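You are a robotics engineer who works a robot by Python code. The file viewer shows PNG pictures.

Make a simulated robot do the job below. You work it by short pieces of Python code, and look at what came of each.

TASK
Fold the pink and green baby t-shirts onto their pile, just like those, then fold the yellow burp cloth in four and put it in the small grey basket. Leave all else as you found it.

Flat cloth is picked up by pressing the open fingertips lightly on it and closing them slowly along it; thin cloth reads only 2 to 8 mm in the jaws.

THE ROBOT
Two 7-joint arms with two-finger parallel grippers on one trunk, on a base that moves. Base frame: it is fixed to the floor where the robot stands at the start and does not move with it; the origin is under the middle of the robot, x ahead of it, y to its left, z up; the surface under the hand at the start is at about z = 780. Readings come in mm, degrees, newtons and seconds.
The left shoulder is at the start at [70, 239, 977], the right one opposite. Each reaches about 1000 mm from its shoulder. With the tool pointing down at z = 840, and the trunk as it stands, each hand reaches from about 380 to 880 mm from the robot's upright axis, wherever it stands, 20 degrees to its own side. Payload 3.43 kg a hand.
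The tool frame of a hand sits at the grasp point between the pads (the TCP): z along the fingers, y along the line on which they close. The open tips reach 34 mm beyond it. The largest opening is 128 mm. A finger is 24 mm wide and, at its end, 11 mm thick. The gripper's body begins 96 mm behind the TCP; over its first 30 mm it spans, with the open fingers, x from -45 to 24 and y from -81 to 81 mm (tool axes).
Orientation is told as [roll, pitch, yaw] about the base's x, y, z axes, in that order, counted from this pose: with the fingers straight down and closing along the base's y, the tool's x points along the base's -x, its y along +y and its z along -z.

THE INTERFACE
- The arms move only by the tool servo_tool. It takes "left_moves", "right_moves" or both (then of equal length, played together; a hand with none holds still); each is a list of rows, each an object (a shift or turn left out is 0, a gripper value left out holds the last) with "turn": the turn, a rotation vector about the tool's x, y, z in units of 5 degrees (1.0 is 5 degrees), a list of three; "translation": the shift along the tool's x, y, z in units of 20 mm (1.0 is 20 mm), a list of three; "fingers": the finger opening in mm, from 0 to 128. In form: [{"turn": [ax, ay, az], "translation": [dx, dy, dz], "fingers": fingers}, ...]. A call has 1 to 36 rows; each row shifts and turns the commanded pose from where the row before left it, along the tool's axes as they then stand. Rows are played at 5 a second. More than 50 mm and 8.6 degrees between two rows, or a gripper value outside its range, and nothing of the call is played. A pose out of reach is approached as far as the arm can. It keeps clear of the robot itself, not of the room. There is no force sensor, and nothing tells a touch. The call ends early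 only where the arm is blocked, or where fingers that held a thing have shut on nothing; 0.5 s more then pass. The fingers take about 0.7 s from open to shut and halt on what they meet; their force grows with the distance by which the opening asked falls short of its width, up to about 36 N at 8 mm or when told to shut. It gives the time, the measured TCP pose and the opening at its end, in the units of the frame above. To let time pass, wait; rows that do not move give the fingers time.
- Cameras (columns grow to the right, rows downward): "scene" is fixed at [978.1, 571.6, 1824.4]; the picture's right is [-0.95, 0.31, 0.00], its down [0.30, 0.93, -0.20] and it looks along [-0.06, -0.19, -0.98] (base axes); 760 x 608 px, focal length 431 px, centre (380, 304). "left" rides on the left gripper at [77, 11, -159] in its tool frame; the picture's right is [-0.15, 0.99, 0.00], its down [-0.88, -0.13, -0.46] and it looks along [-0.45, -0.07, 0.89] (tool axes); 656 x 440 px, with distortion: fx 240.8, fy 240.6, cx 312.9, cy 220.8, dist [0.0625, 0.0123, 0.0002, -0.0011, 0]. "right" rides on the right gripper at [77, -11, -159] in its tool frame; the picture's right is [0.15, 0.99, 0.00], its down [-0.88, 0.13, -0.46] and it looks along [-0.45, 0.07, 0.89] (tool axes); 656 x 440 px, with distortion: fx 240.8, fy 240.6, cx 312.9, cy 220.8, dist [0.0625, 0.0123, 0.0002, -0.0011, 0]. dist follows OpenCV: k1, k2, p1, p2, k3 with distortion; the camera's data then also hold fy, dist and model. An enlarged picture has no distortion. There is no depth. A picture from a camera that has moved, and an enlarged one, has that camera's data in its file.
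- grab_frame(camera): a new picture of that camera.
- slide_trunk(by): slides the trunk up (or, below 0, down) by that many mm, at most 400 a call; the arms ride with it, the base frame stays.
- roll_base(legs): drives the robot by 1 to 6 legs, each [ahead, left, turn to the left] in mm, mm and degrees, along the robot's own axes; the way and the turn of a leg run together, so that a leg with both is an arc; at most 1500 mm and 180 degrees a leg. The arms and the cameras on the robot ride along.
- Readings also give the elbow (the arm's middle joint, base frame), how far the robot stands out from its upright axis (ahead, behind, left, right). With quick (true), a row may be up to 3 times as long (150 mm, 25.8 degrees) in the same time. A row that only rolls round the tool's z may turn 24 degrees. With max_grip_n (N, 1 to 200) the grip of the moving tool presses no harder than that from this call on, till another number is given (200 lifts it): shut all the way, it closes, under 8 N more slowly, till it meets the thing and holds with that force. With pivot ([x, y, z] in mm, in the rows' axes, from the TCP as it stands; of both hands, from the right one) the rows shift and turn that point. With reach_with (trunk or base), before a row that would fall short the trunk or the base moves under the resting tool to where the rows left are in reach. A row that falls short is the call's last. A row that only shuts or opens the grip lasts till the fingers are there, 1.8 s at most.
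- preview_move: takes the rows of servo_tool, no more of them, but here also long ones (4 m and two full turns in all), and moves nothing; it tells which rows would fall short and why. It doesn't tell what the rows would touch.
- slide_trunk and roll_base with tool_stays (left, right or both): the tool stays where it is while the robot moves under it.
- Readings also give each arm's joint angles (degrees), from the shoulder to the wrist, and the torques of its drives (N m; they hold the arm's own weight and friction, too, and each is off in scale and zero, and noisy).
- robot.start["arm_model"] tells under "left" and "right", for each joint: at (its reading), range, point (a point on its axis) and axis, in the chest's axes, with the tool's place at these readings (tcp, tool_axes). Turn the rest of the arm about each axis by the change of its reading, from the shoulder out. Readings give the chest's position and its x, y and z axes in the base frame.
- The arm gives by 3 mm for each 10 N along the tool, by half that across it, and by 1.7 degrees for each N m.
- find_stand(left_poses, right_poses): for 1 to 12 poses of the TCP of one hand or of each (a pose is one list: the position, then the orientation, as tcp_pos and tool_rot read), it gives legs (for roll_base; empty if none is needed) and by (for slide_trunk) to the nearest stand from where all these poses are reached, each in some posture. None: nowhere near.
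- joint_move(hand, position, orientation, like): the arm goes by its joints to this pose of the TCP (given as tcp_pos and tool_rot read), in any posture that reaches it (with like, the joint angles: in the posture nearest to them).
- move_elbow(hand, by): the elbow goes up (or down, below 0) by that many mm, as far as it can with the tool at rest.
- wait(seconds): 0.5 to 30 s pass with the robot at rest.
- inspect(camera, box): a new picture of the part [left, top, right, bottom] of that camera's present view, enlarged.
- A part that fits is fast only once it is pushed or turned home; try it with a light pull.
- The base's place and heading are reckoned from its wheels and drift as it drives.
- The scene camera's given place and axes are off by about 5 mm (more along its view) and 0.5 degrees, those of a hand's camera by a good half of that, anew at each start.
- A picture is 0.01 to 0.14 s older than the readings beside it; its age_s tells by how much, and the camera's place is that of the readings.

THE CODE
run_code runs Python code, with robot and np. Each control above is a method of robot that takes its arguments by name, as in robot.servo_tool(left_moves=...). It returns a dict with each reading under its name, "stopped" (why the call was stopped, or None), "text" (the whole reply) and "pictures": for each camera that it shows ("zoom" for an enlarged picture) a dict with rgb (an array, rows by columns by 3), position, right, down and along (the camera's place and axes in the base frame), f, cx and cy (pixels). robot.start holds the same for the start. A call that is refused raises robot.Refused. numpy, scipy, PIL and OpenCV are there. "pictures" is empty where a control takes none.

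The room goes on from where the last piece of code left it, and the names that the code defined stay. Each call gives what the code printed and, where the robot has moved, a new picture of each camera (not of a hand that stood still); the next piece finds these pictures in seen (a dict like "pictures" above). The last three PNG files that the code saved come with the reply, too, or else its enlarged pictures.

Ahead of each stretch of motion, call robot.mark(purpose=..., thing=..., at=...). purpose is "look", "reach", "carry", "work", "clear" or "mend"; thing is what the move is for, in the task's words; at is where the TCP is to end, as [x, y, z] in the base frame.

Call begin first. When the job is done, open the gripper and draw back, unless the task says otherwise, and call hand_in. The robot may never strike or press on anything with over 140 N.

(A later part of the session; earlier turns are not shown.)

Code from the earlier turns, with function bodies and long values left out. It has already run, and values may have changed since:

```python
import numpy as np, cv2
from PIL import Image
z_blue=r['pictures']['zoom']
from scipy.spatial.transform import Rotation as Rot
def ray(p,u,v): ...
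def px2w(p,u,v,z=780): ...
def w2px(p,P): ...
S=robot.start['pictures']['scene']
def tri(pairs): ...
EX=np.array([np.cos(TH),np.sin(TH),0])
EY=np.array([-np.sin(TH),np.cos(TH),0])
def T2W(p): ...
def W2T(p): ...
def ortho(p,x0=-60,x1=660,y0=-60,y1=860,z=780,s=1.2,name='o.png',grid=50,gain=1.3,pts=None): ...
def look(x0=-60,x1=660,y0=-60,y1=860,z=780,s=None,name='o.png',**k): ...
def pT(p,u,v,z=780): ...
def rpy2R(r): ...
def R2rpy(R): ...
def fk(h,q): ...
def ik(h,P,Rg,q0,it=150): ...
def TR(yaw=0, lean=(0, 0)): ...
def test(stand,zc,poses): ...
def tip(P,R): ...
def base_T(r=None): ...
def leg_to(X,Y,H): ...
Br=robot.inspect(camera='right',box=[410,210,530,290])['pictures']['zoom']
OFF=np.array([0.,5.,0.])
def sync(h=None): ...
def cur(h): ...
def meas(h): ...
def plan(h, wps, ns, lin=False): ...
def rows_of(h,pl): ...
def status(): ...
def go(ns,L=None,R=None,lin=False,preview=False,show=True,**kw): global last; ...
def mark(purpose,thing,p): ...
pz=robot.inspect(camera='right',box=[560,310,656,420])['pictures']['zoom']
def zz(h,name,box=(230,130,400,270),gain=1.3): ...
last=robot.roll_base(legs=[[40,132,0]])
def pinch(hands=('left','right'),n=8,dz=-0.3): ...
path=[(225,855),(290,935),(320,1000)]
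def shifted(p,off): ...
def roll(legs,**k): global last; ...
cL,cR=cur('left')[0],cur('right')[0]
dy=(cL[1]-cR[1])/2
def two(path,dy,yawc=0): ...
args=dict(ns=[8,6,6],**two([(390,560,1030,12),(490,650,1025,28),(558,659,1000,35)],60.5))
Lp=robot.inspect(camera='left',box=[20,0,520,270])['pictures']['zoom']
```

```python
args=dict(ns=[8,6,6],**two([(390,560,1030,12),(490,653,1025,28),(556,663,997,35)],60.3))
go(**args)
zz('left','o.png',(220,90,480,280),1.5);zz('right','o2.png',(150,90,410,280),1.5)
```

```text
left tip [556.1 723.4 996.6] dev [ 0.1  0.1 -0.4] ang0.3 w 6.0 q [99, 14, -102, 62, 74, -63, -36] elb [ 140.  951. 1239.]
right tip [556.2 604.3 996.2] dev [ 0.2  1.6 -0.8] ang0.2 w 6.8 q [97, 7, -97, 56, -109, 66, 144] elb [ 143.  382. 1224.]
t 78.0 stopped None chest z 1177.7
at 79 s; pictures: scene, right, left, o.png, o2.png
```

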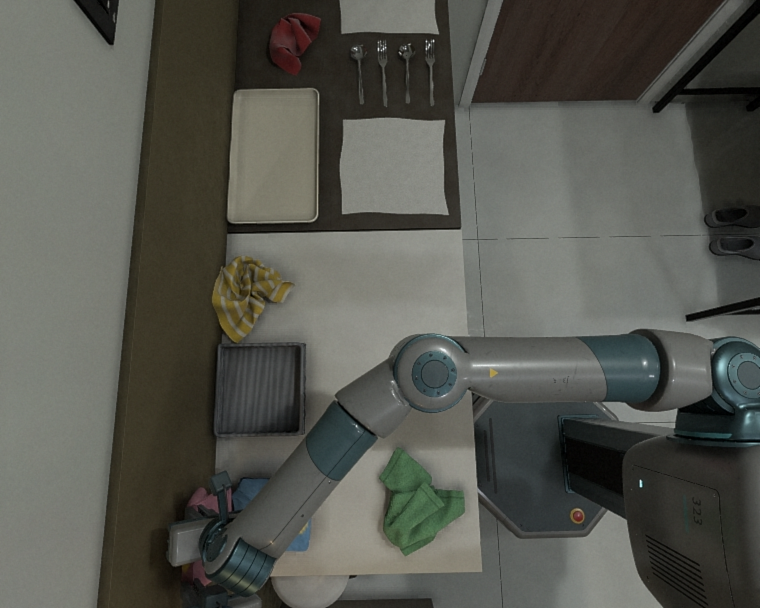

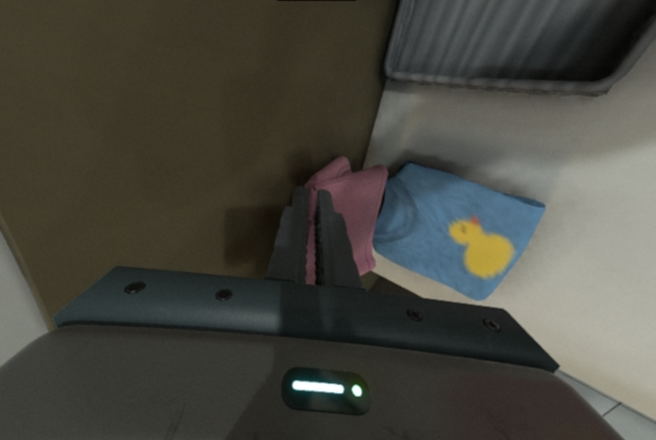

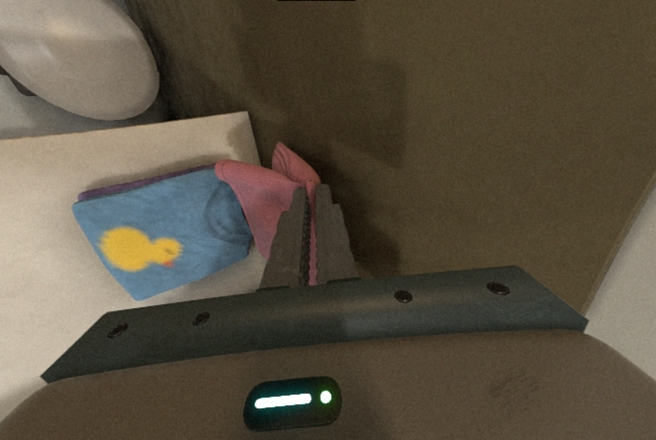

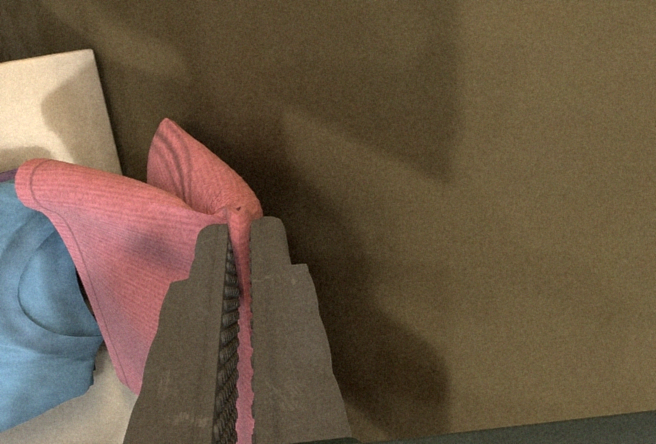

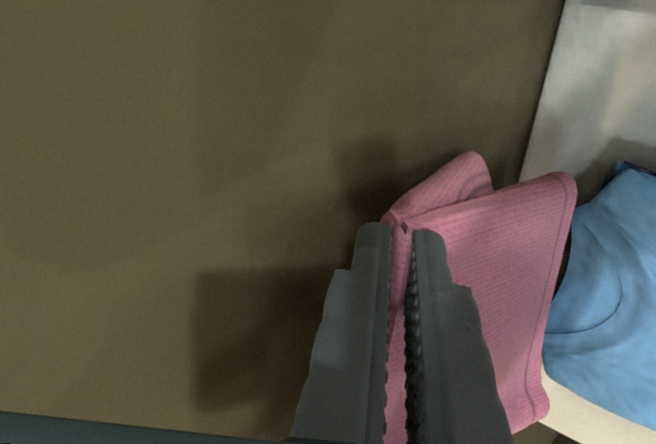

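```python
Lc,Rc=seen['left'],seen['right']
def triT(*pairs):
    X,e=tri(list(pairs));X=W2T(X)-OFF;print(X.round(1),e);return X
triT((Lc,(217,168)),(Rc,(374,268)));triT((Lc,(266,258)),(Rc,(387,168)))
print('pile');triT((Lc,(73,205)),(Rc,(484,299)));triT((Lc,(137,299)),(Rc,(545,206)));triT((Lc,(167,265)),(Rc,(477,220)));triT((Lc,(168,252)),(Rc,(463,227)))
zz('left','o.png',(60,130,300,310),1.3);zz('right','o2.png',(320,140,560,310),1.5)
```

```text
[519.9 740.7 848.7] [array([ 0.3, -0.1]), array([0.2, 0.1])]
[544.3 592.5 851.1] [array([-0.5,  0.2]), array([-0.7, -0.1])]
pile
[382.7 732.3 811.4] [array([ 1.7, -0.5]), array([1.1, 0.7])]
[382.6 597.9 810.9] [array([ 1.5, -0.9]), array([2.1, 0.6])]
[428.4 631.  819.5] [array([ 1.8, -0.8]), array([2. , 0.7])]
[436.7 646.2 815.7] [array([ 2.7, -1.1]), array([2.8, 1.1])]
at 83 s; pictures: o.png, o2.png
```

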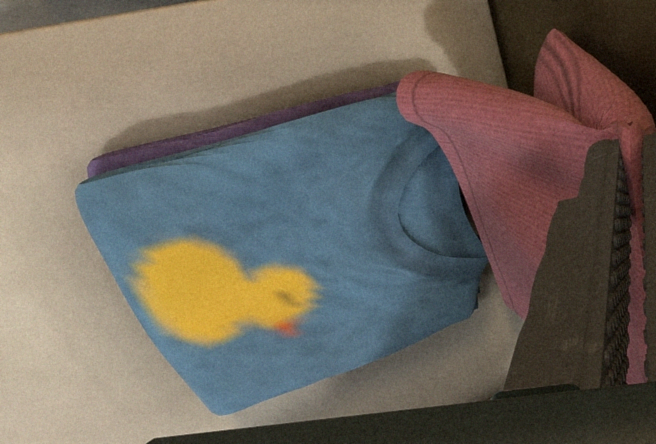

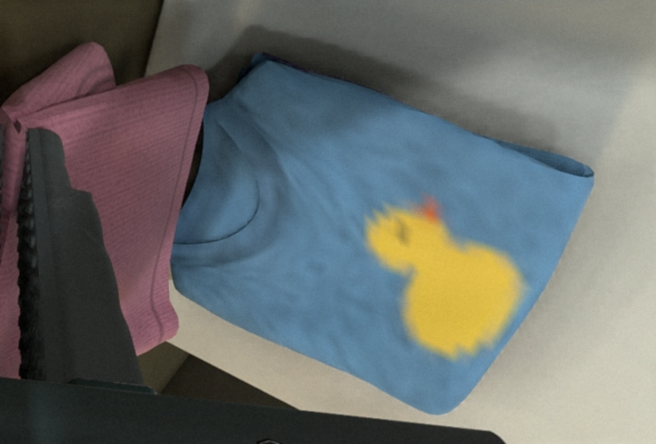

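```python
mark('carry','pink baby t-shirt',[397,604,832])
args=dict(ns=[5,4,3,4,4,4],**two([(571,664,965,35),(535,664,958,35),(495,664,944,35),(450,664,912,35),(418,664,872,35),(398,664,833,35)],60.5))
go(**args)
zz('left','o.png',(220,90,480,280),1.5);zz('right','o2.png',(150,90,410,280),1.5)
```

```text
left tip [397.3 724.3 833. ] dev [-0.7 -0.2  0. ] ang0.1 w 6.4 q [92, 24, -112, 99, 50, -64, 0] elb [ 125. 1025. 1178.]
right tip [397.8 604.6 832.9] dev [-0.2  1.1 -0.1] ang0.3 w 6.8 q [76, 19, -89, 94, -138, 80, 169] elb [ 121.  293. 1079.]
t 88.7 stopped None chest z 1177.9
at 89 s; pictures: scene, right, left, o.png, o2.png
```

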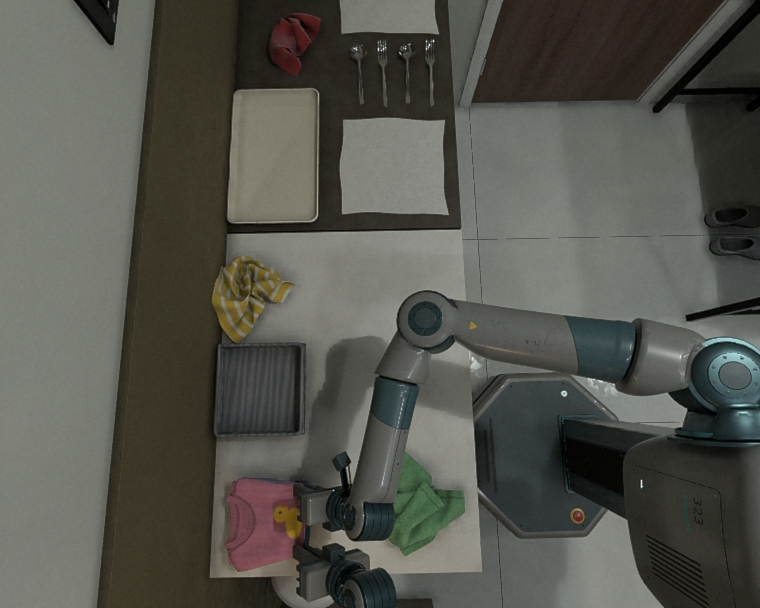

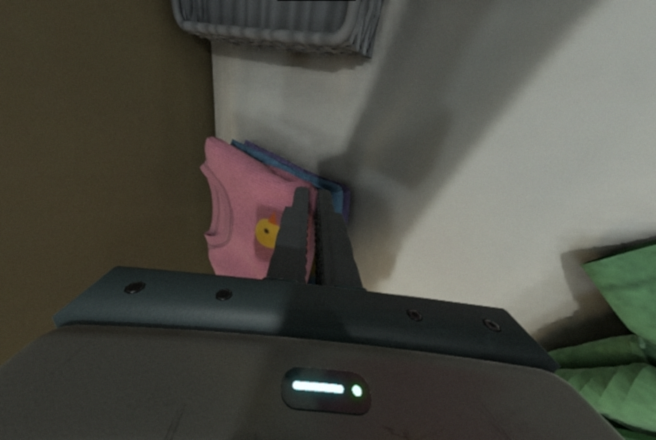

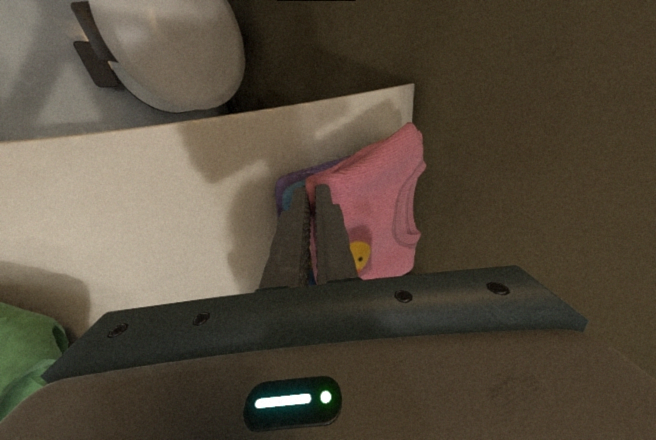

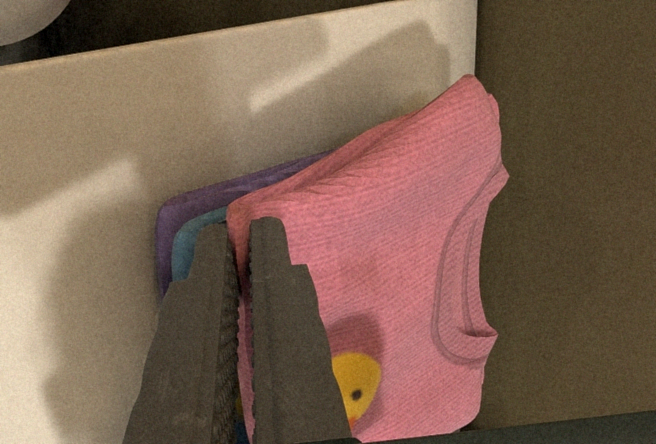

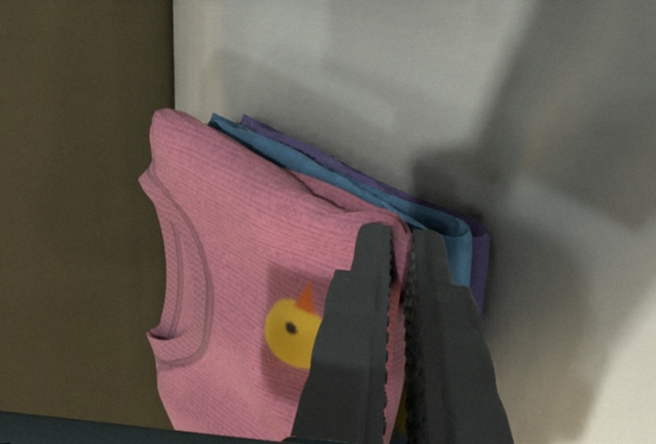

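```python
p=look(340,620,540,820,z=830,name='o.png',grid=20,gain=1.6)
ortho(z_blue,340,620,540,820,z=813,s=3.2,name='o2.png',grid=20,gain=1.6)
zz('left','o3.png',(330,105,450,205),1.5)
```

```text
at 89 s; pictures: o.png, o2.png, o3.png
```

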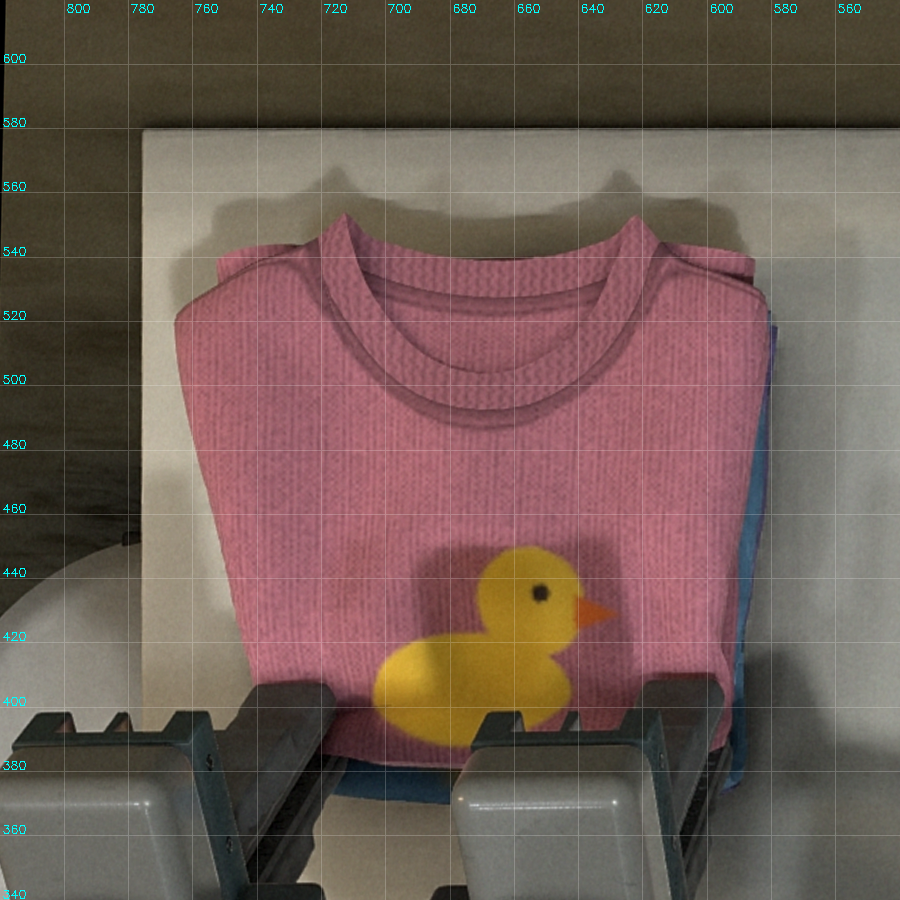

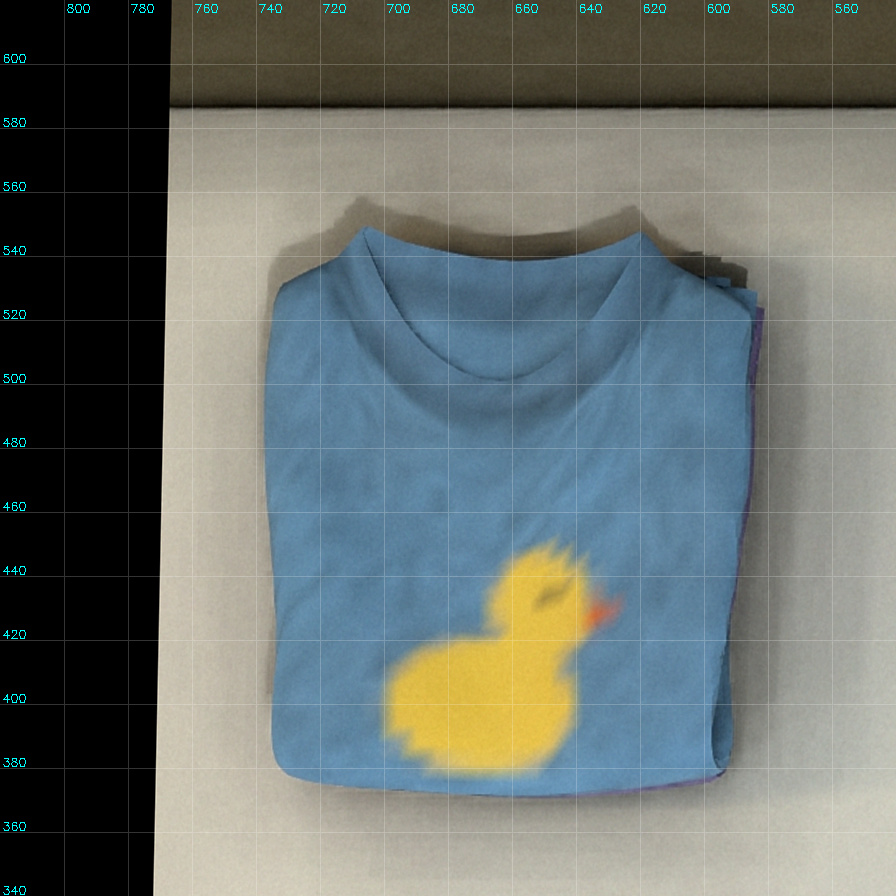

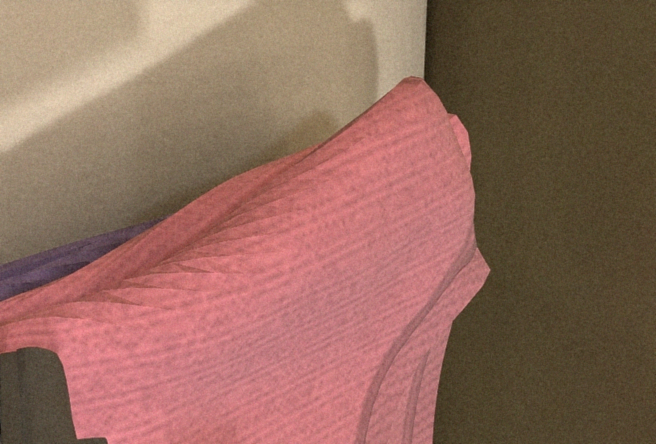

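```python
mark('clear','pink baby t-shirt',[380,604,865])
go([3,4],L=[([394,723,835],None,26),([376,725,866],None,36)],R=[([394,603,835],None,26),([376,602,866],None,36)],show=False)
mark('reach','pink baby t-shirt',[495,560,850])
args=dict(ns=[6,5],L=[([440,775,885],TR(-90,(25,0)),40),([492,792,850],TR(-90,(18,0)),40)],R=[([440,570,885],TR(90,(25,0)),40),([492,556,850],TR(90,(18,0)),40)])
go(**args)
Lc,Rc=last['pictures'].get('left'),last['pictures'].get('right')
p=look(340,620,540,820,z=830,name='o.png',grid=20,gain=1.6)
zz('left','o2.png',(150,140,480,340),1.5);zz('right','o3.png',(150,140,480,340),1.5)
```

```text
left tip [491.6 791.7 850. ] dev [-0.4 -0.3  0. ] ang0.4 w 39.2 q [92, 19, -106, 62, 86, -64, -44] elb [ 135.  991. 1180.]
right tip [491.5 556.1 849.4] dev [-0.5  0.1 -0.6] ang0.2 w 39.2 q [80, 11, -80, 57, -115, 78, 135] elb [ 138.  349. 1110.]
t 93.3 stopped None chest z 1177.3
at 93 s; pictures: scene, right, left, o.png, o2.png, o3.png
```

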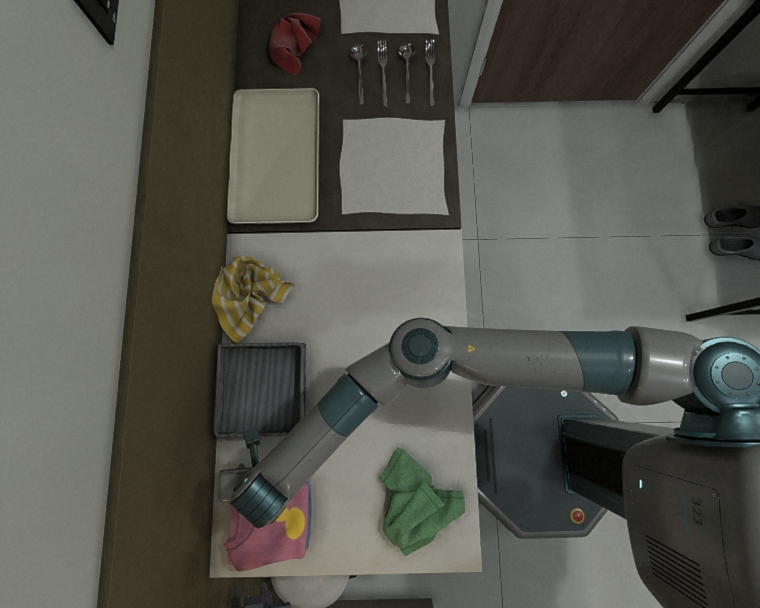

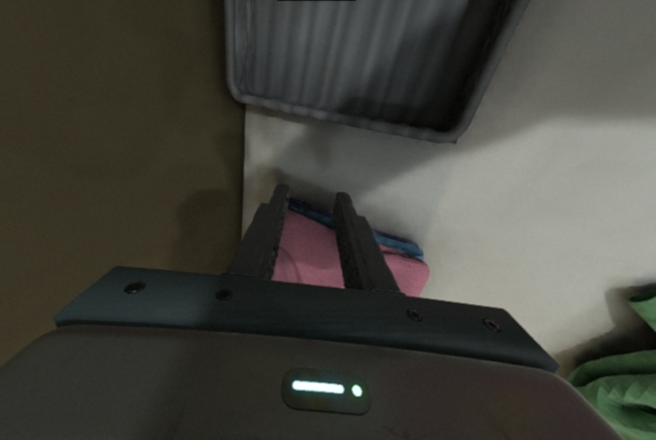

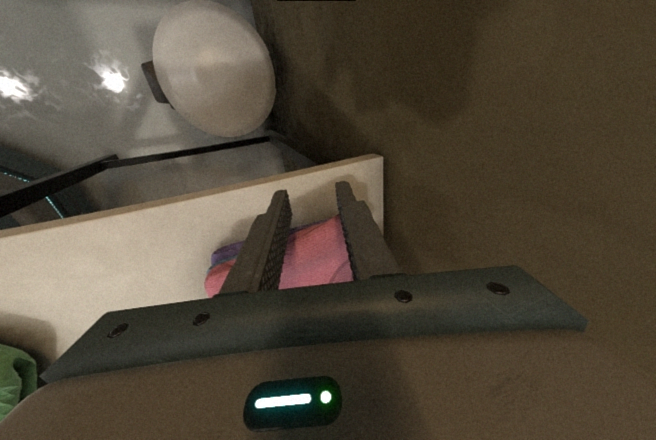

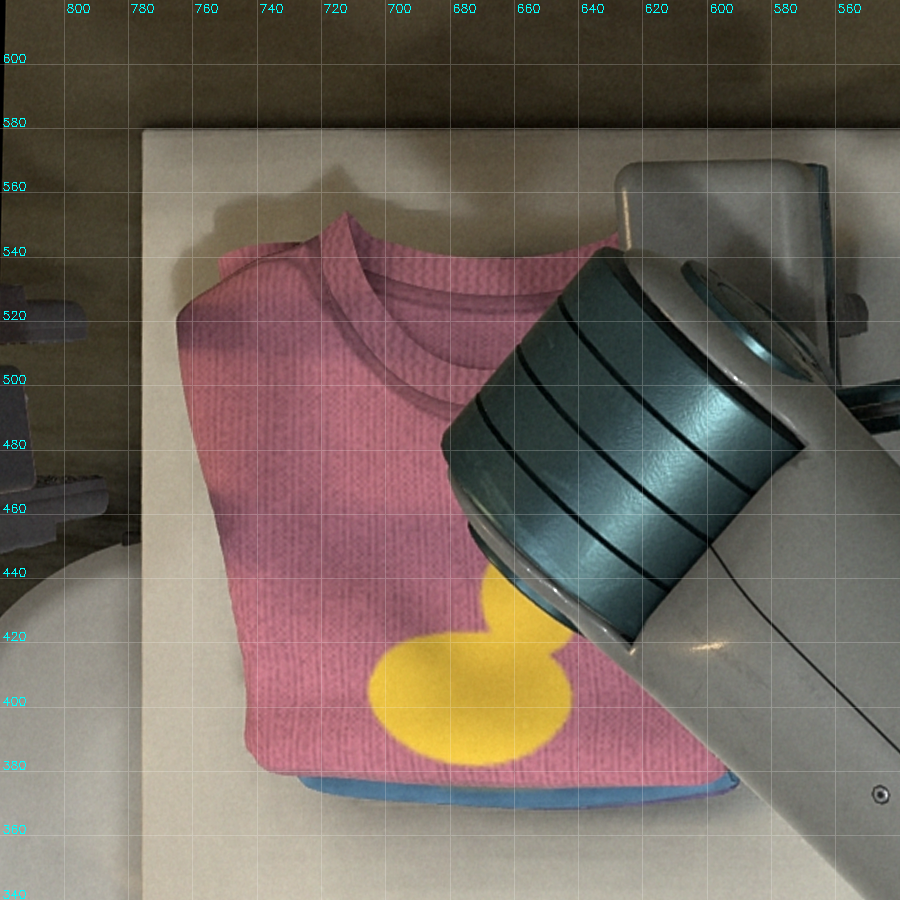

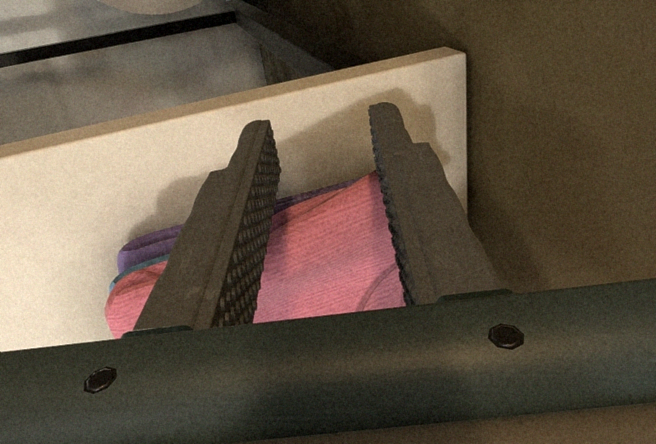

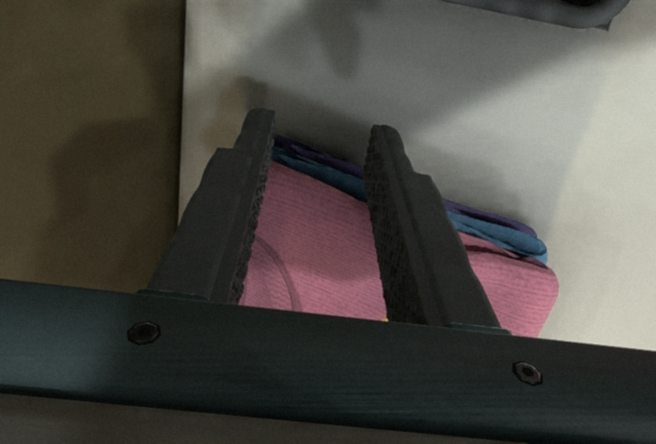

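```python
def o2px(p,X,Y,z): return tuple(w2px(p,T2W([X,Y,z])))
def hs(p):
    q=dict(p);q['position']=np.array(p['position'])-OFF[0]*EX-OFF[1]*EY;return q
def triS(*pairs):
    X,e=tri(list(pairs));X=W2T(X);print(X.round(1),e);return X
Lz=zz('left','o2.png',(150,140,480,340),1.5)
triS((hs(Lz),(377,171)),(p,o2px(p,520,765,830)))
triS((hs(Lz),(108,298)),(p,o2px(p,386,742,830)))
```

```text
[518.8 763.  835.4] [array([-1. ,  0.2]), array([-0.9,  0.1])]
[384.8 739.5 837. ] [array([-0.3,  0. ]), array([-0.1, -0.2])]
at 93 s; pictures: o2.png
```

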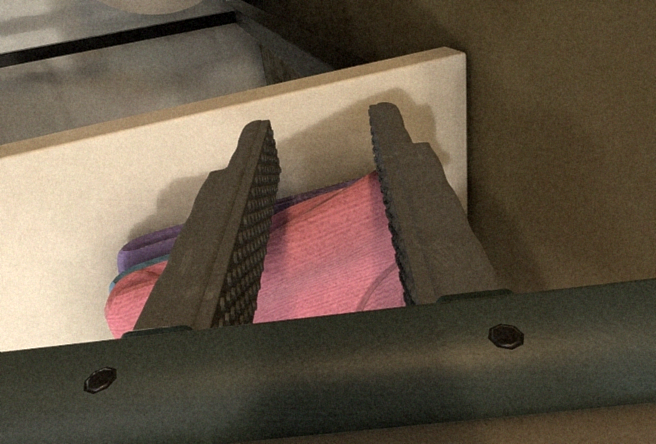

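```python
mark('work','pink baby t-shirt',[486,735,821])
lL,lR=TR(-90,(8,0)),TR(90,(8,0))
go([4,7],L=[([486,785,824],lL,36),([486,735,821],lL,36)],R=[([488,562,823],lR,36),([488,582,821],lR,36)])
p=look(340,620,540,820,z=835,name='o.png',grid=20,gain=1.6)
Lz=zz('left','o2.png',(150,110,480,310),1.5);Rz=zz('right','o3.png',(150,110,480,310),1.5)
```

```text
left tip [487.3 742.4 821.8] dev [1.3 7.4 0.8] ang1.4 w 36.0 q [87, 6, -102, 39, 92, -74, -56] elb [ 149.  893. 1148.]
right tip [490.  575.7 823. ] dev [ 2.  -6.3  2. ] ang1.1 w 36.0 q [81, -2, -79, 30, -109, 81, 120] elb [ 140.  443. 1117.]
t 96.1 stopped None chest z 1177.4
at 98 s; pictures: scene, right, left, o.png, o2.png, o3.png
```

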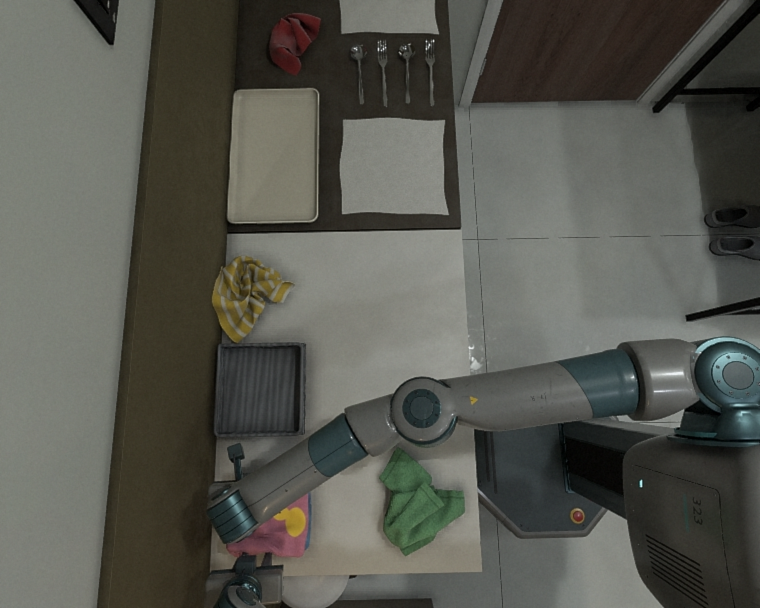

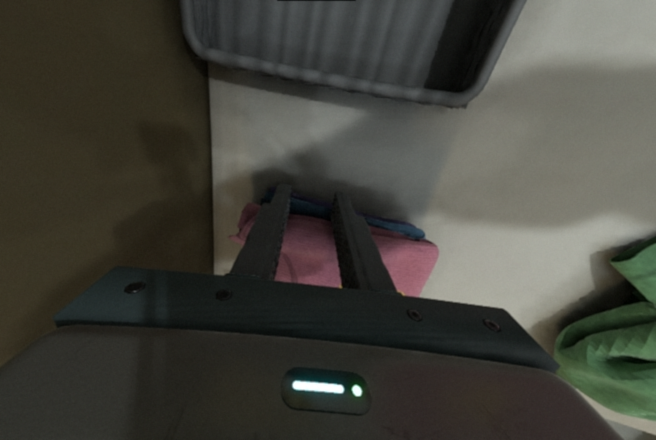

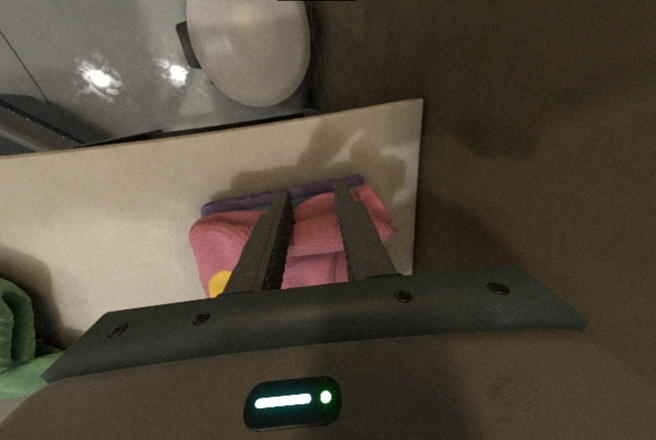

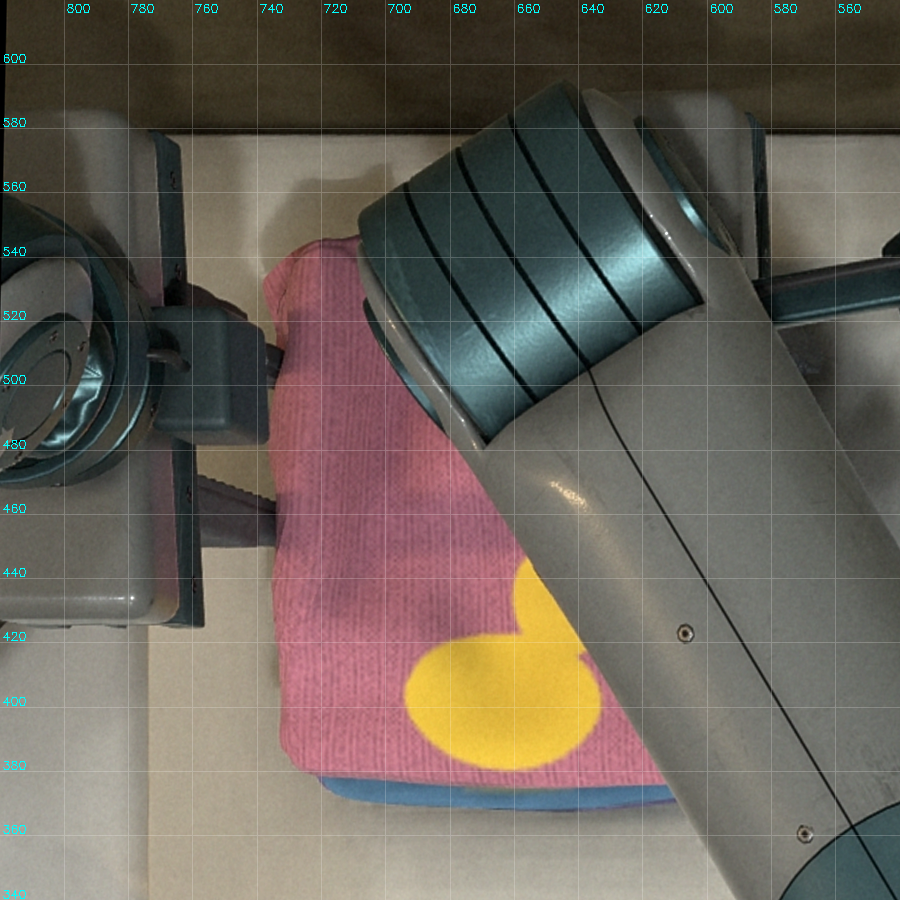

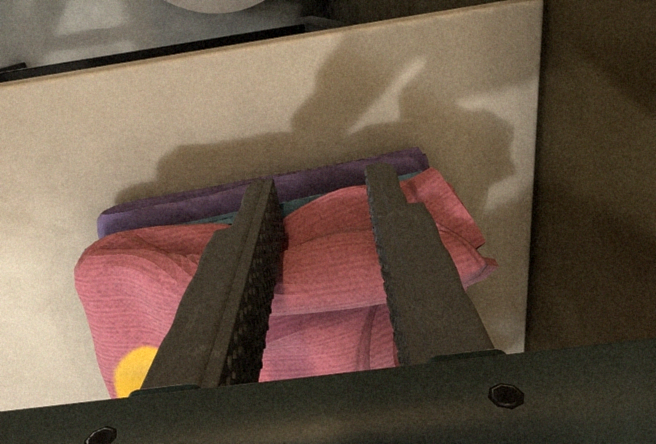

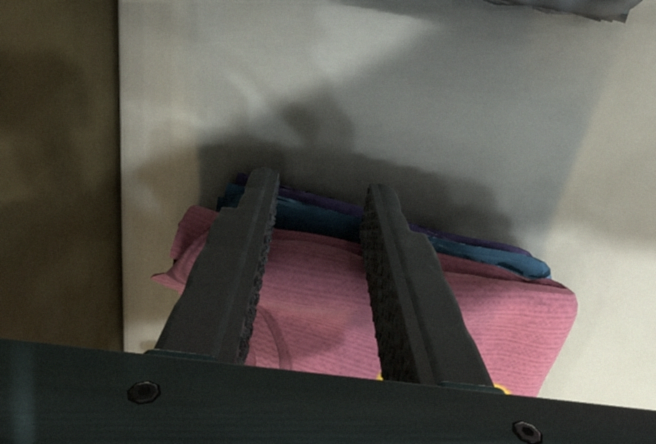

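```python
mark('clear','pink baby t-shirt',[400,500,900])
go([4,7],L=[([484,770,828],None,None),([400,775,905],TR(-90,(10,0)),None)],R=[([486,555,828],None,None),([390,490,905],TR(90,(10,0)),None)])
p=look(340,620,540,820,z=835,name='o.png',grid=20,gain=1.6)
Lz=zz('left','o2.png',(300,110,560,300),1.5)
```

```text
left tip [400.2 774.6 905.2] dev [ 0.2 -0.4  0.2] ang0.3 w 36.0 q [98, 24, -105, 79, 91, -74, -35] elb [ 121. 1025. 1226.]
right tip [389.7 489.1 904.3] dev [-0.3 -0.9 -0.7] ang0.2 w 36.0 q [82, 26, -77, 81, -107, 92, 143] elb [ 114.  244. 1130.]
t 100.7 stopped None chest z 1178.1
at 101 s; pictures: scene, right, left, o.png, o2.png
```

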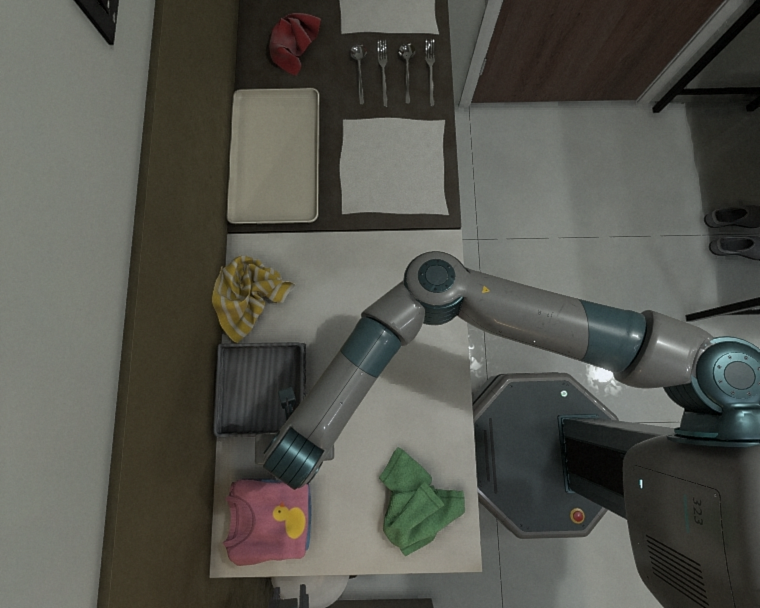

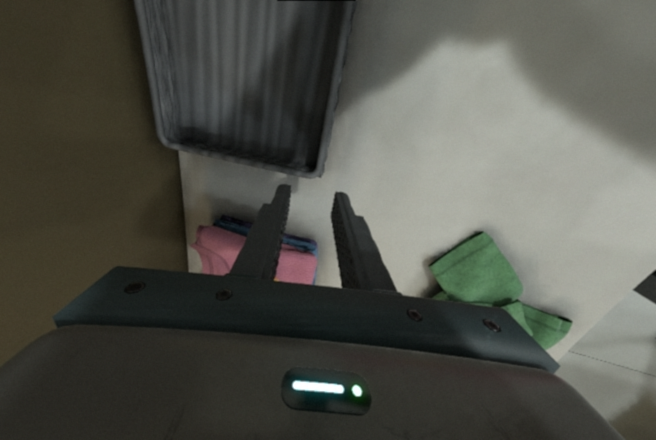

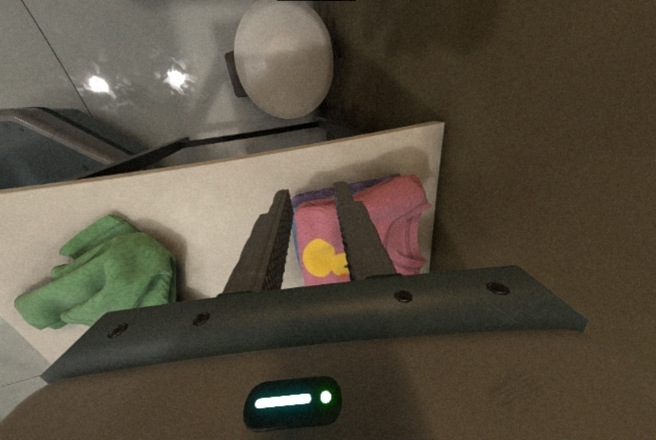

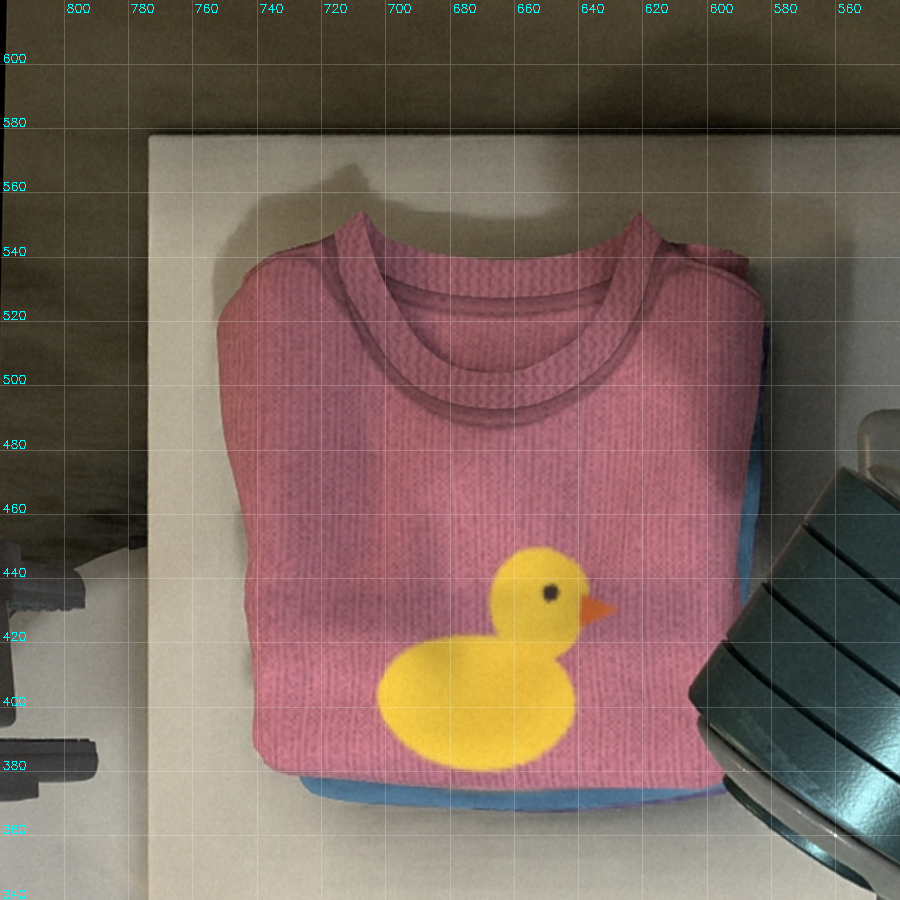

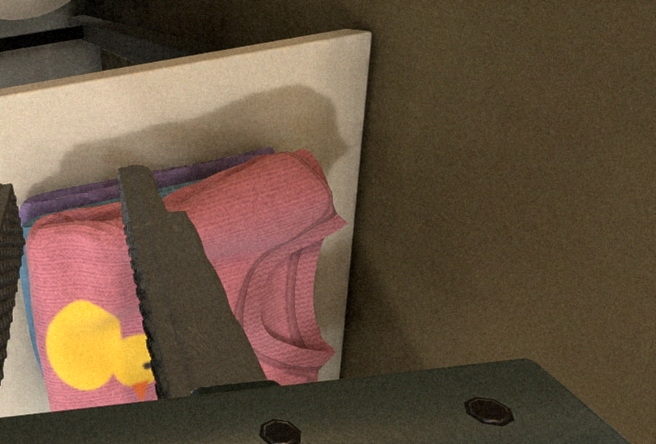

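```python
G1=zz('left','o.png',(0,195,200,340),1.6)
G2=zz('right','o2.png',(415,215,590,355),1.6)
G3=look(0,250,500,790,z=790,name='o3.png',grid=20,gain=1.7)
```

```text
at 101 s; pictures: o.png, o2.png, o3.png
```

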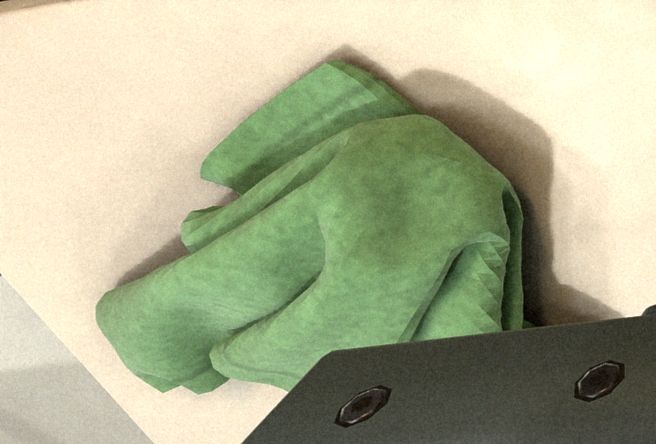

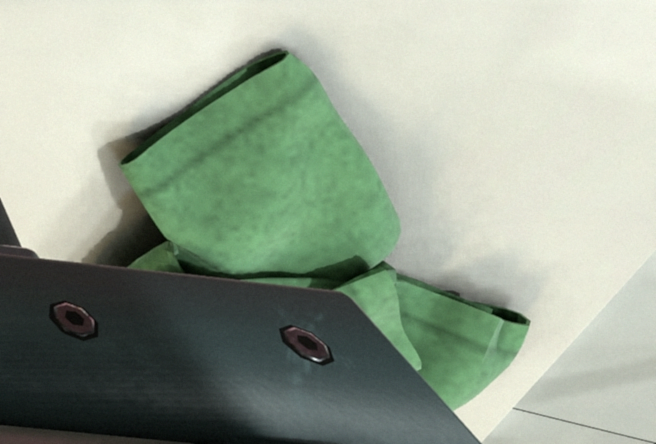

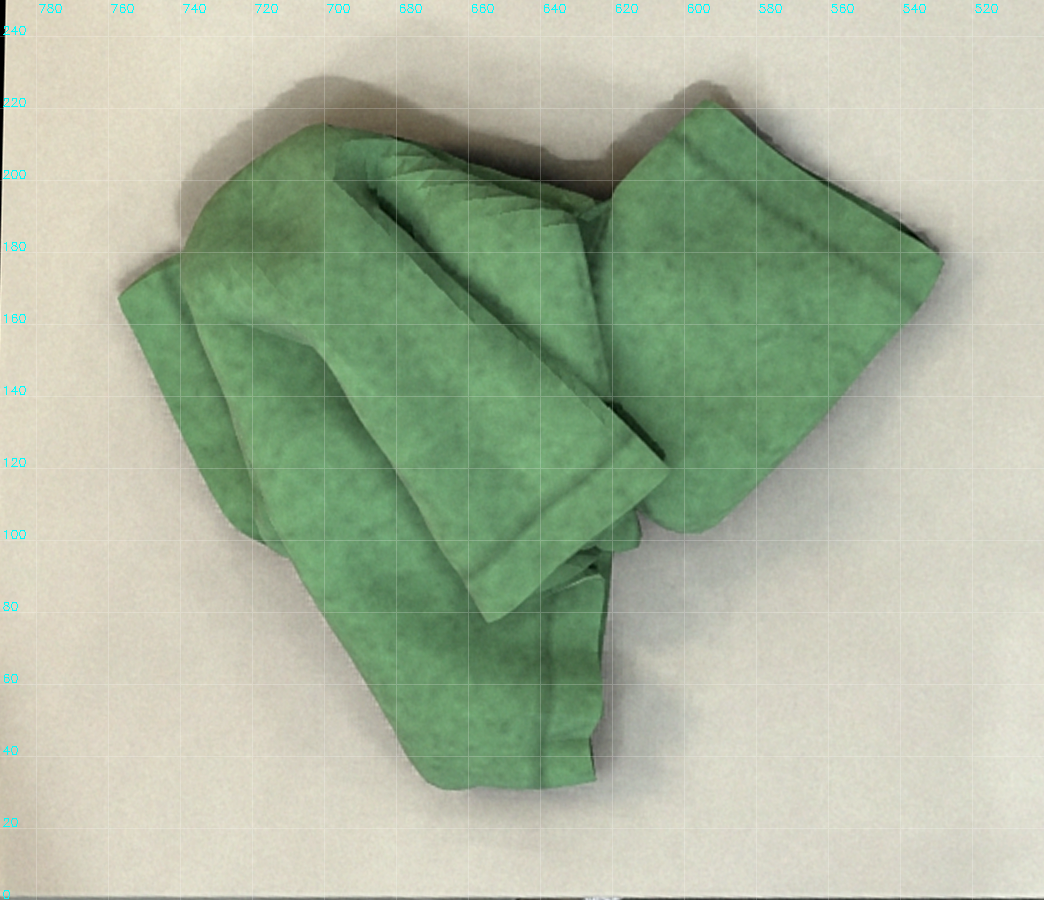

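```python
ortho(hs(G1),20,240,600,800,z=785,s=4,name='o.png',grid=20,gain=1.3)
print('D corner');triS((hs(G1),(330,61)),(G3,o2px(G3,168,757,790)))
print('D low');triS((hs(G1),(203,172)),(G3,o2px(G3,104,726,790)))
print('A top');triS((hs(G2),(289,50)),(G3,o2px(G3,177,528,790)))
print('A under');triS((hs(G2),(122,162)),(G3,o2px(G3,222,593,790)))
print('hump');triS((hs(G1),(510,243)),(G3,o2px(G3,208,692,790)))
```

```text
D corner
[167.5 759.6 782.9] [array([0.7, 0.2]), array([0.3, 0.2])]
D low
[103.9 726.4 788.2] [array([-0.6, -0.1]), array([-0.3, -0.4])]
A top
[177.8 531.7 780.3] [array([ 5.4, -5. ]), array([-2. ,  4.9])]
A under
[223.8 595.2 789.6] [array([ 5.8, -3.4]), array([-3.4,  4.3])]
hump
[212.4 681.3 817.2] [array([-13.8,  -1.5]), array([-8.5, -6.1])]
at 101 s; pictures: o.png
```

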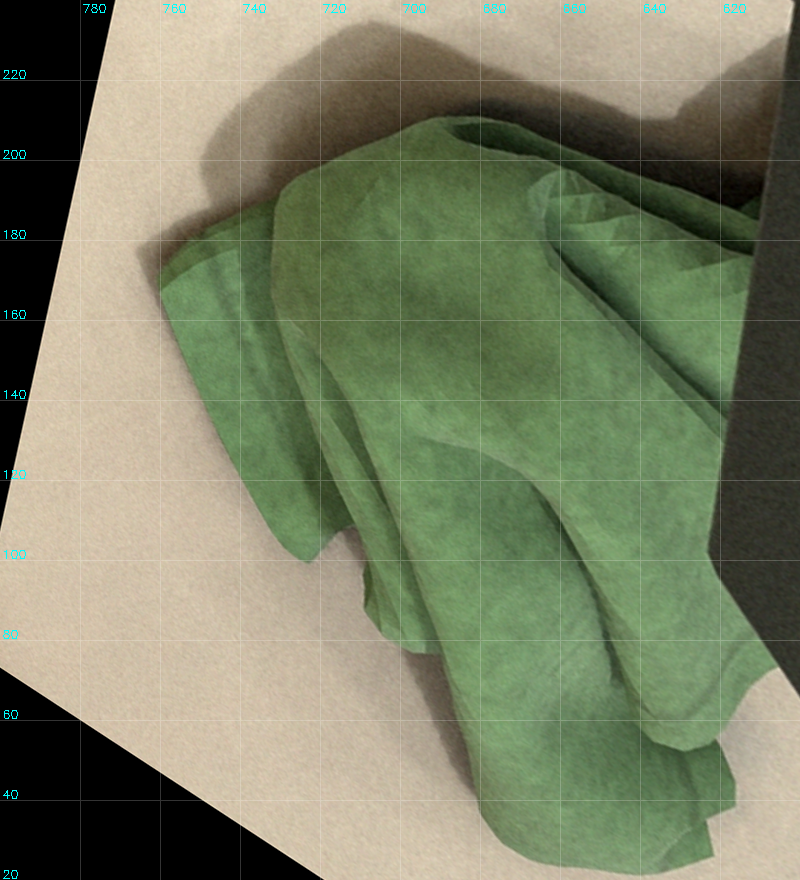

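```python
gD=np.array([147.5,742.,0]);gA=np.array([181.,561.,0])
rD=TR(-61);rA=TR(144.5)
mark('reach','green baby t-shirt',[147.5,742,800])
go([9,5],L=[(gD+[10,8,880],rD,36),(gD+[0,2,822],rD,36)],R=[(gA+[20,-10,875],rA,36),(gA+[0,0,822],rA,36)])
Lz=zz('left','o.png',(200,110,430,280),1.5);Rz=zz('right','o2.png',(200,110,430,280),1.5)
a=ortho(hs(Lz),90,210,690,800,z=784,s=4,name=None,grid=20,gain=1.3,pts=[gD]);b=ortho(hs(Rz),130,250,510,620,z=784,s=4,name=None,grid=20,gain=1.3,pts=[gA])
Image.fromarray(np.hstack([a,b])).save('o3.png')
```

```text
left tip [147.7 744.3 821.7] dev [ 0.2  0.3 -0.3] ang0.1 w 36.0 q [95, 30, -110, 119, 85, -72, 28] elb [ 106. 1068. 1199.]
right tip [180.9 560.1 821.5] dev [-0.1 -0.9 -0.5] ang0.1 w 36.0 q [75, 27, -84, 111, -103, 94, 118] elb [ 101.  235. 1080.]
t 103.9 stopped None chest z 1177.4
at 104 s; pictures: scene, right, left, o.png, o2.png, o3.png
```

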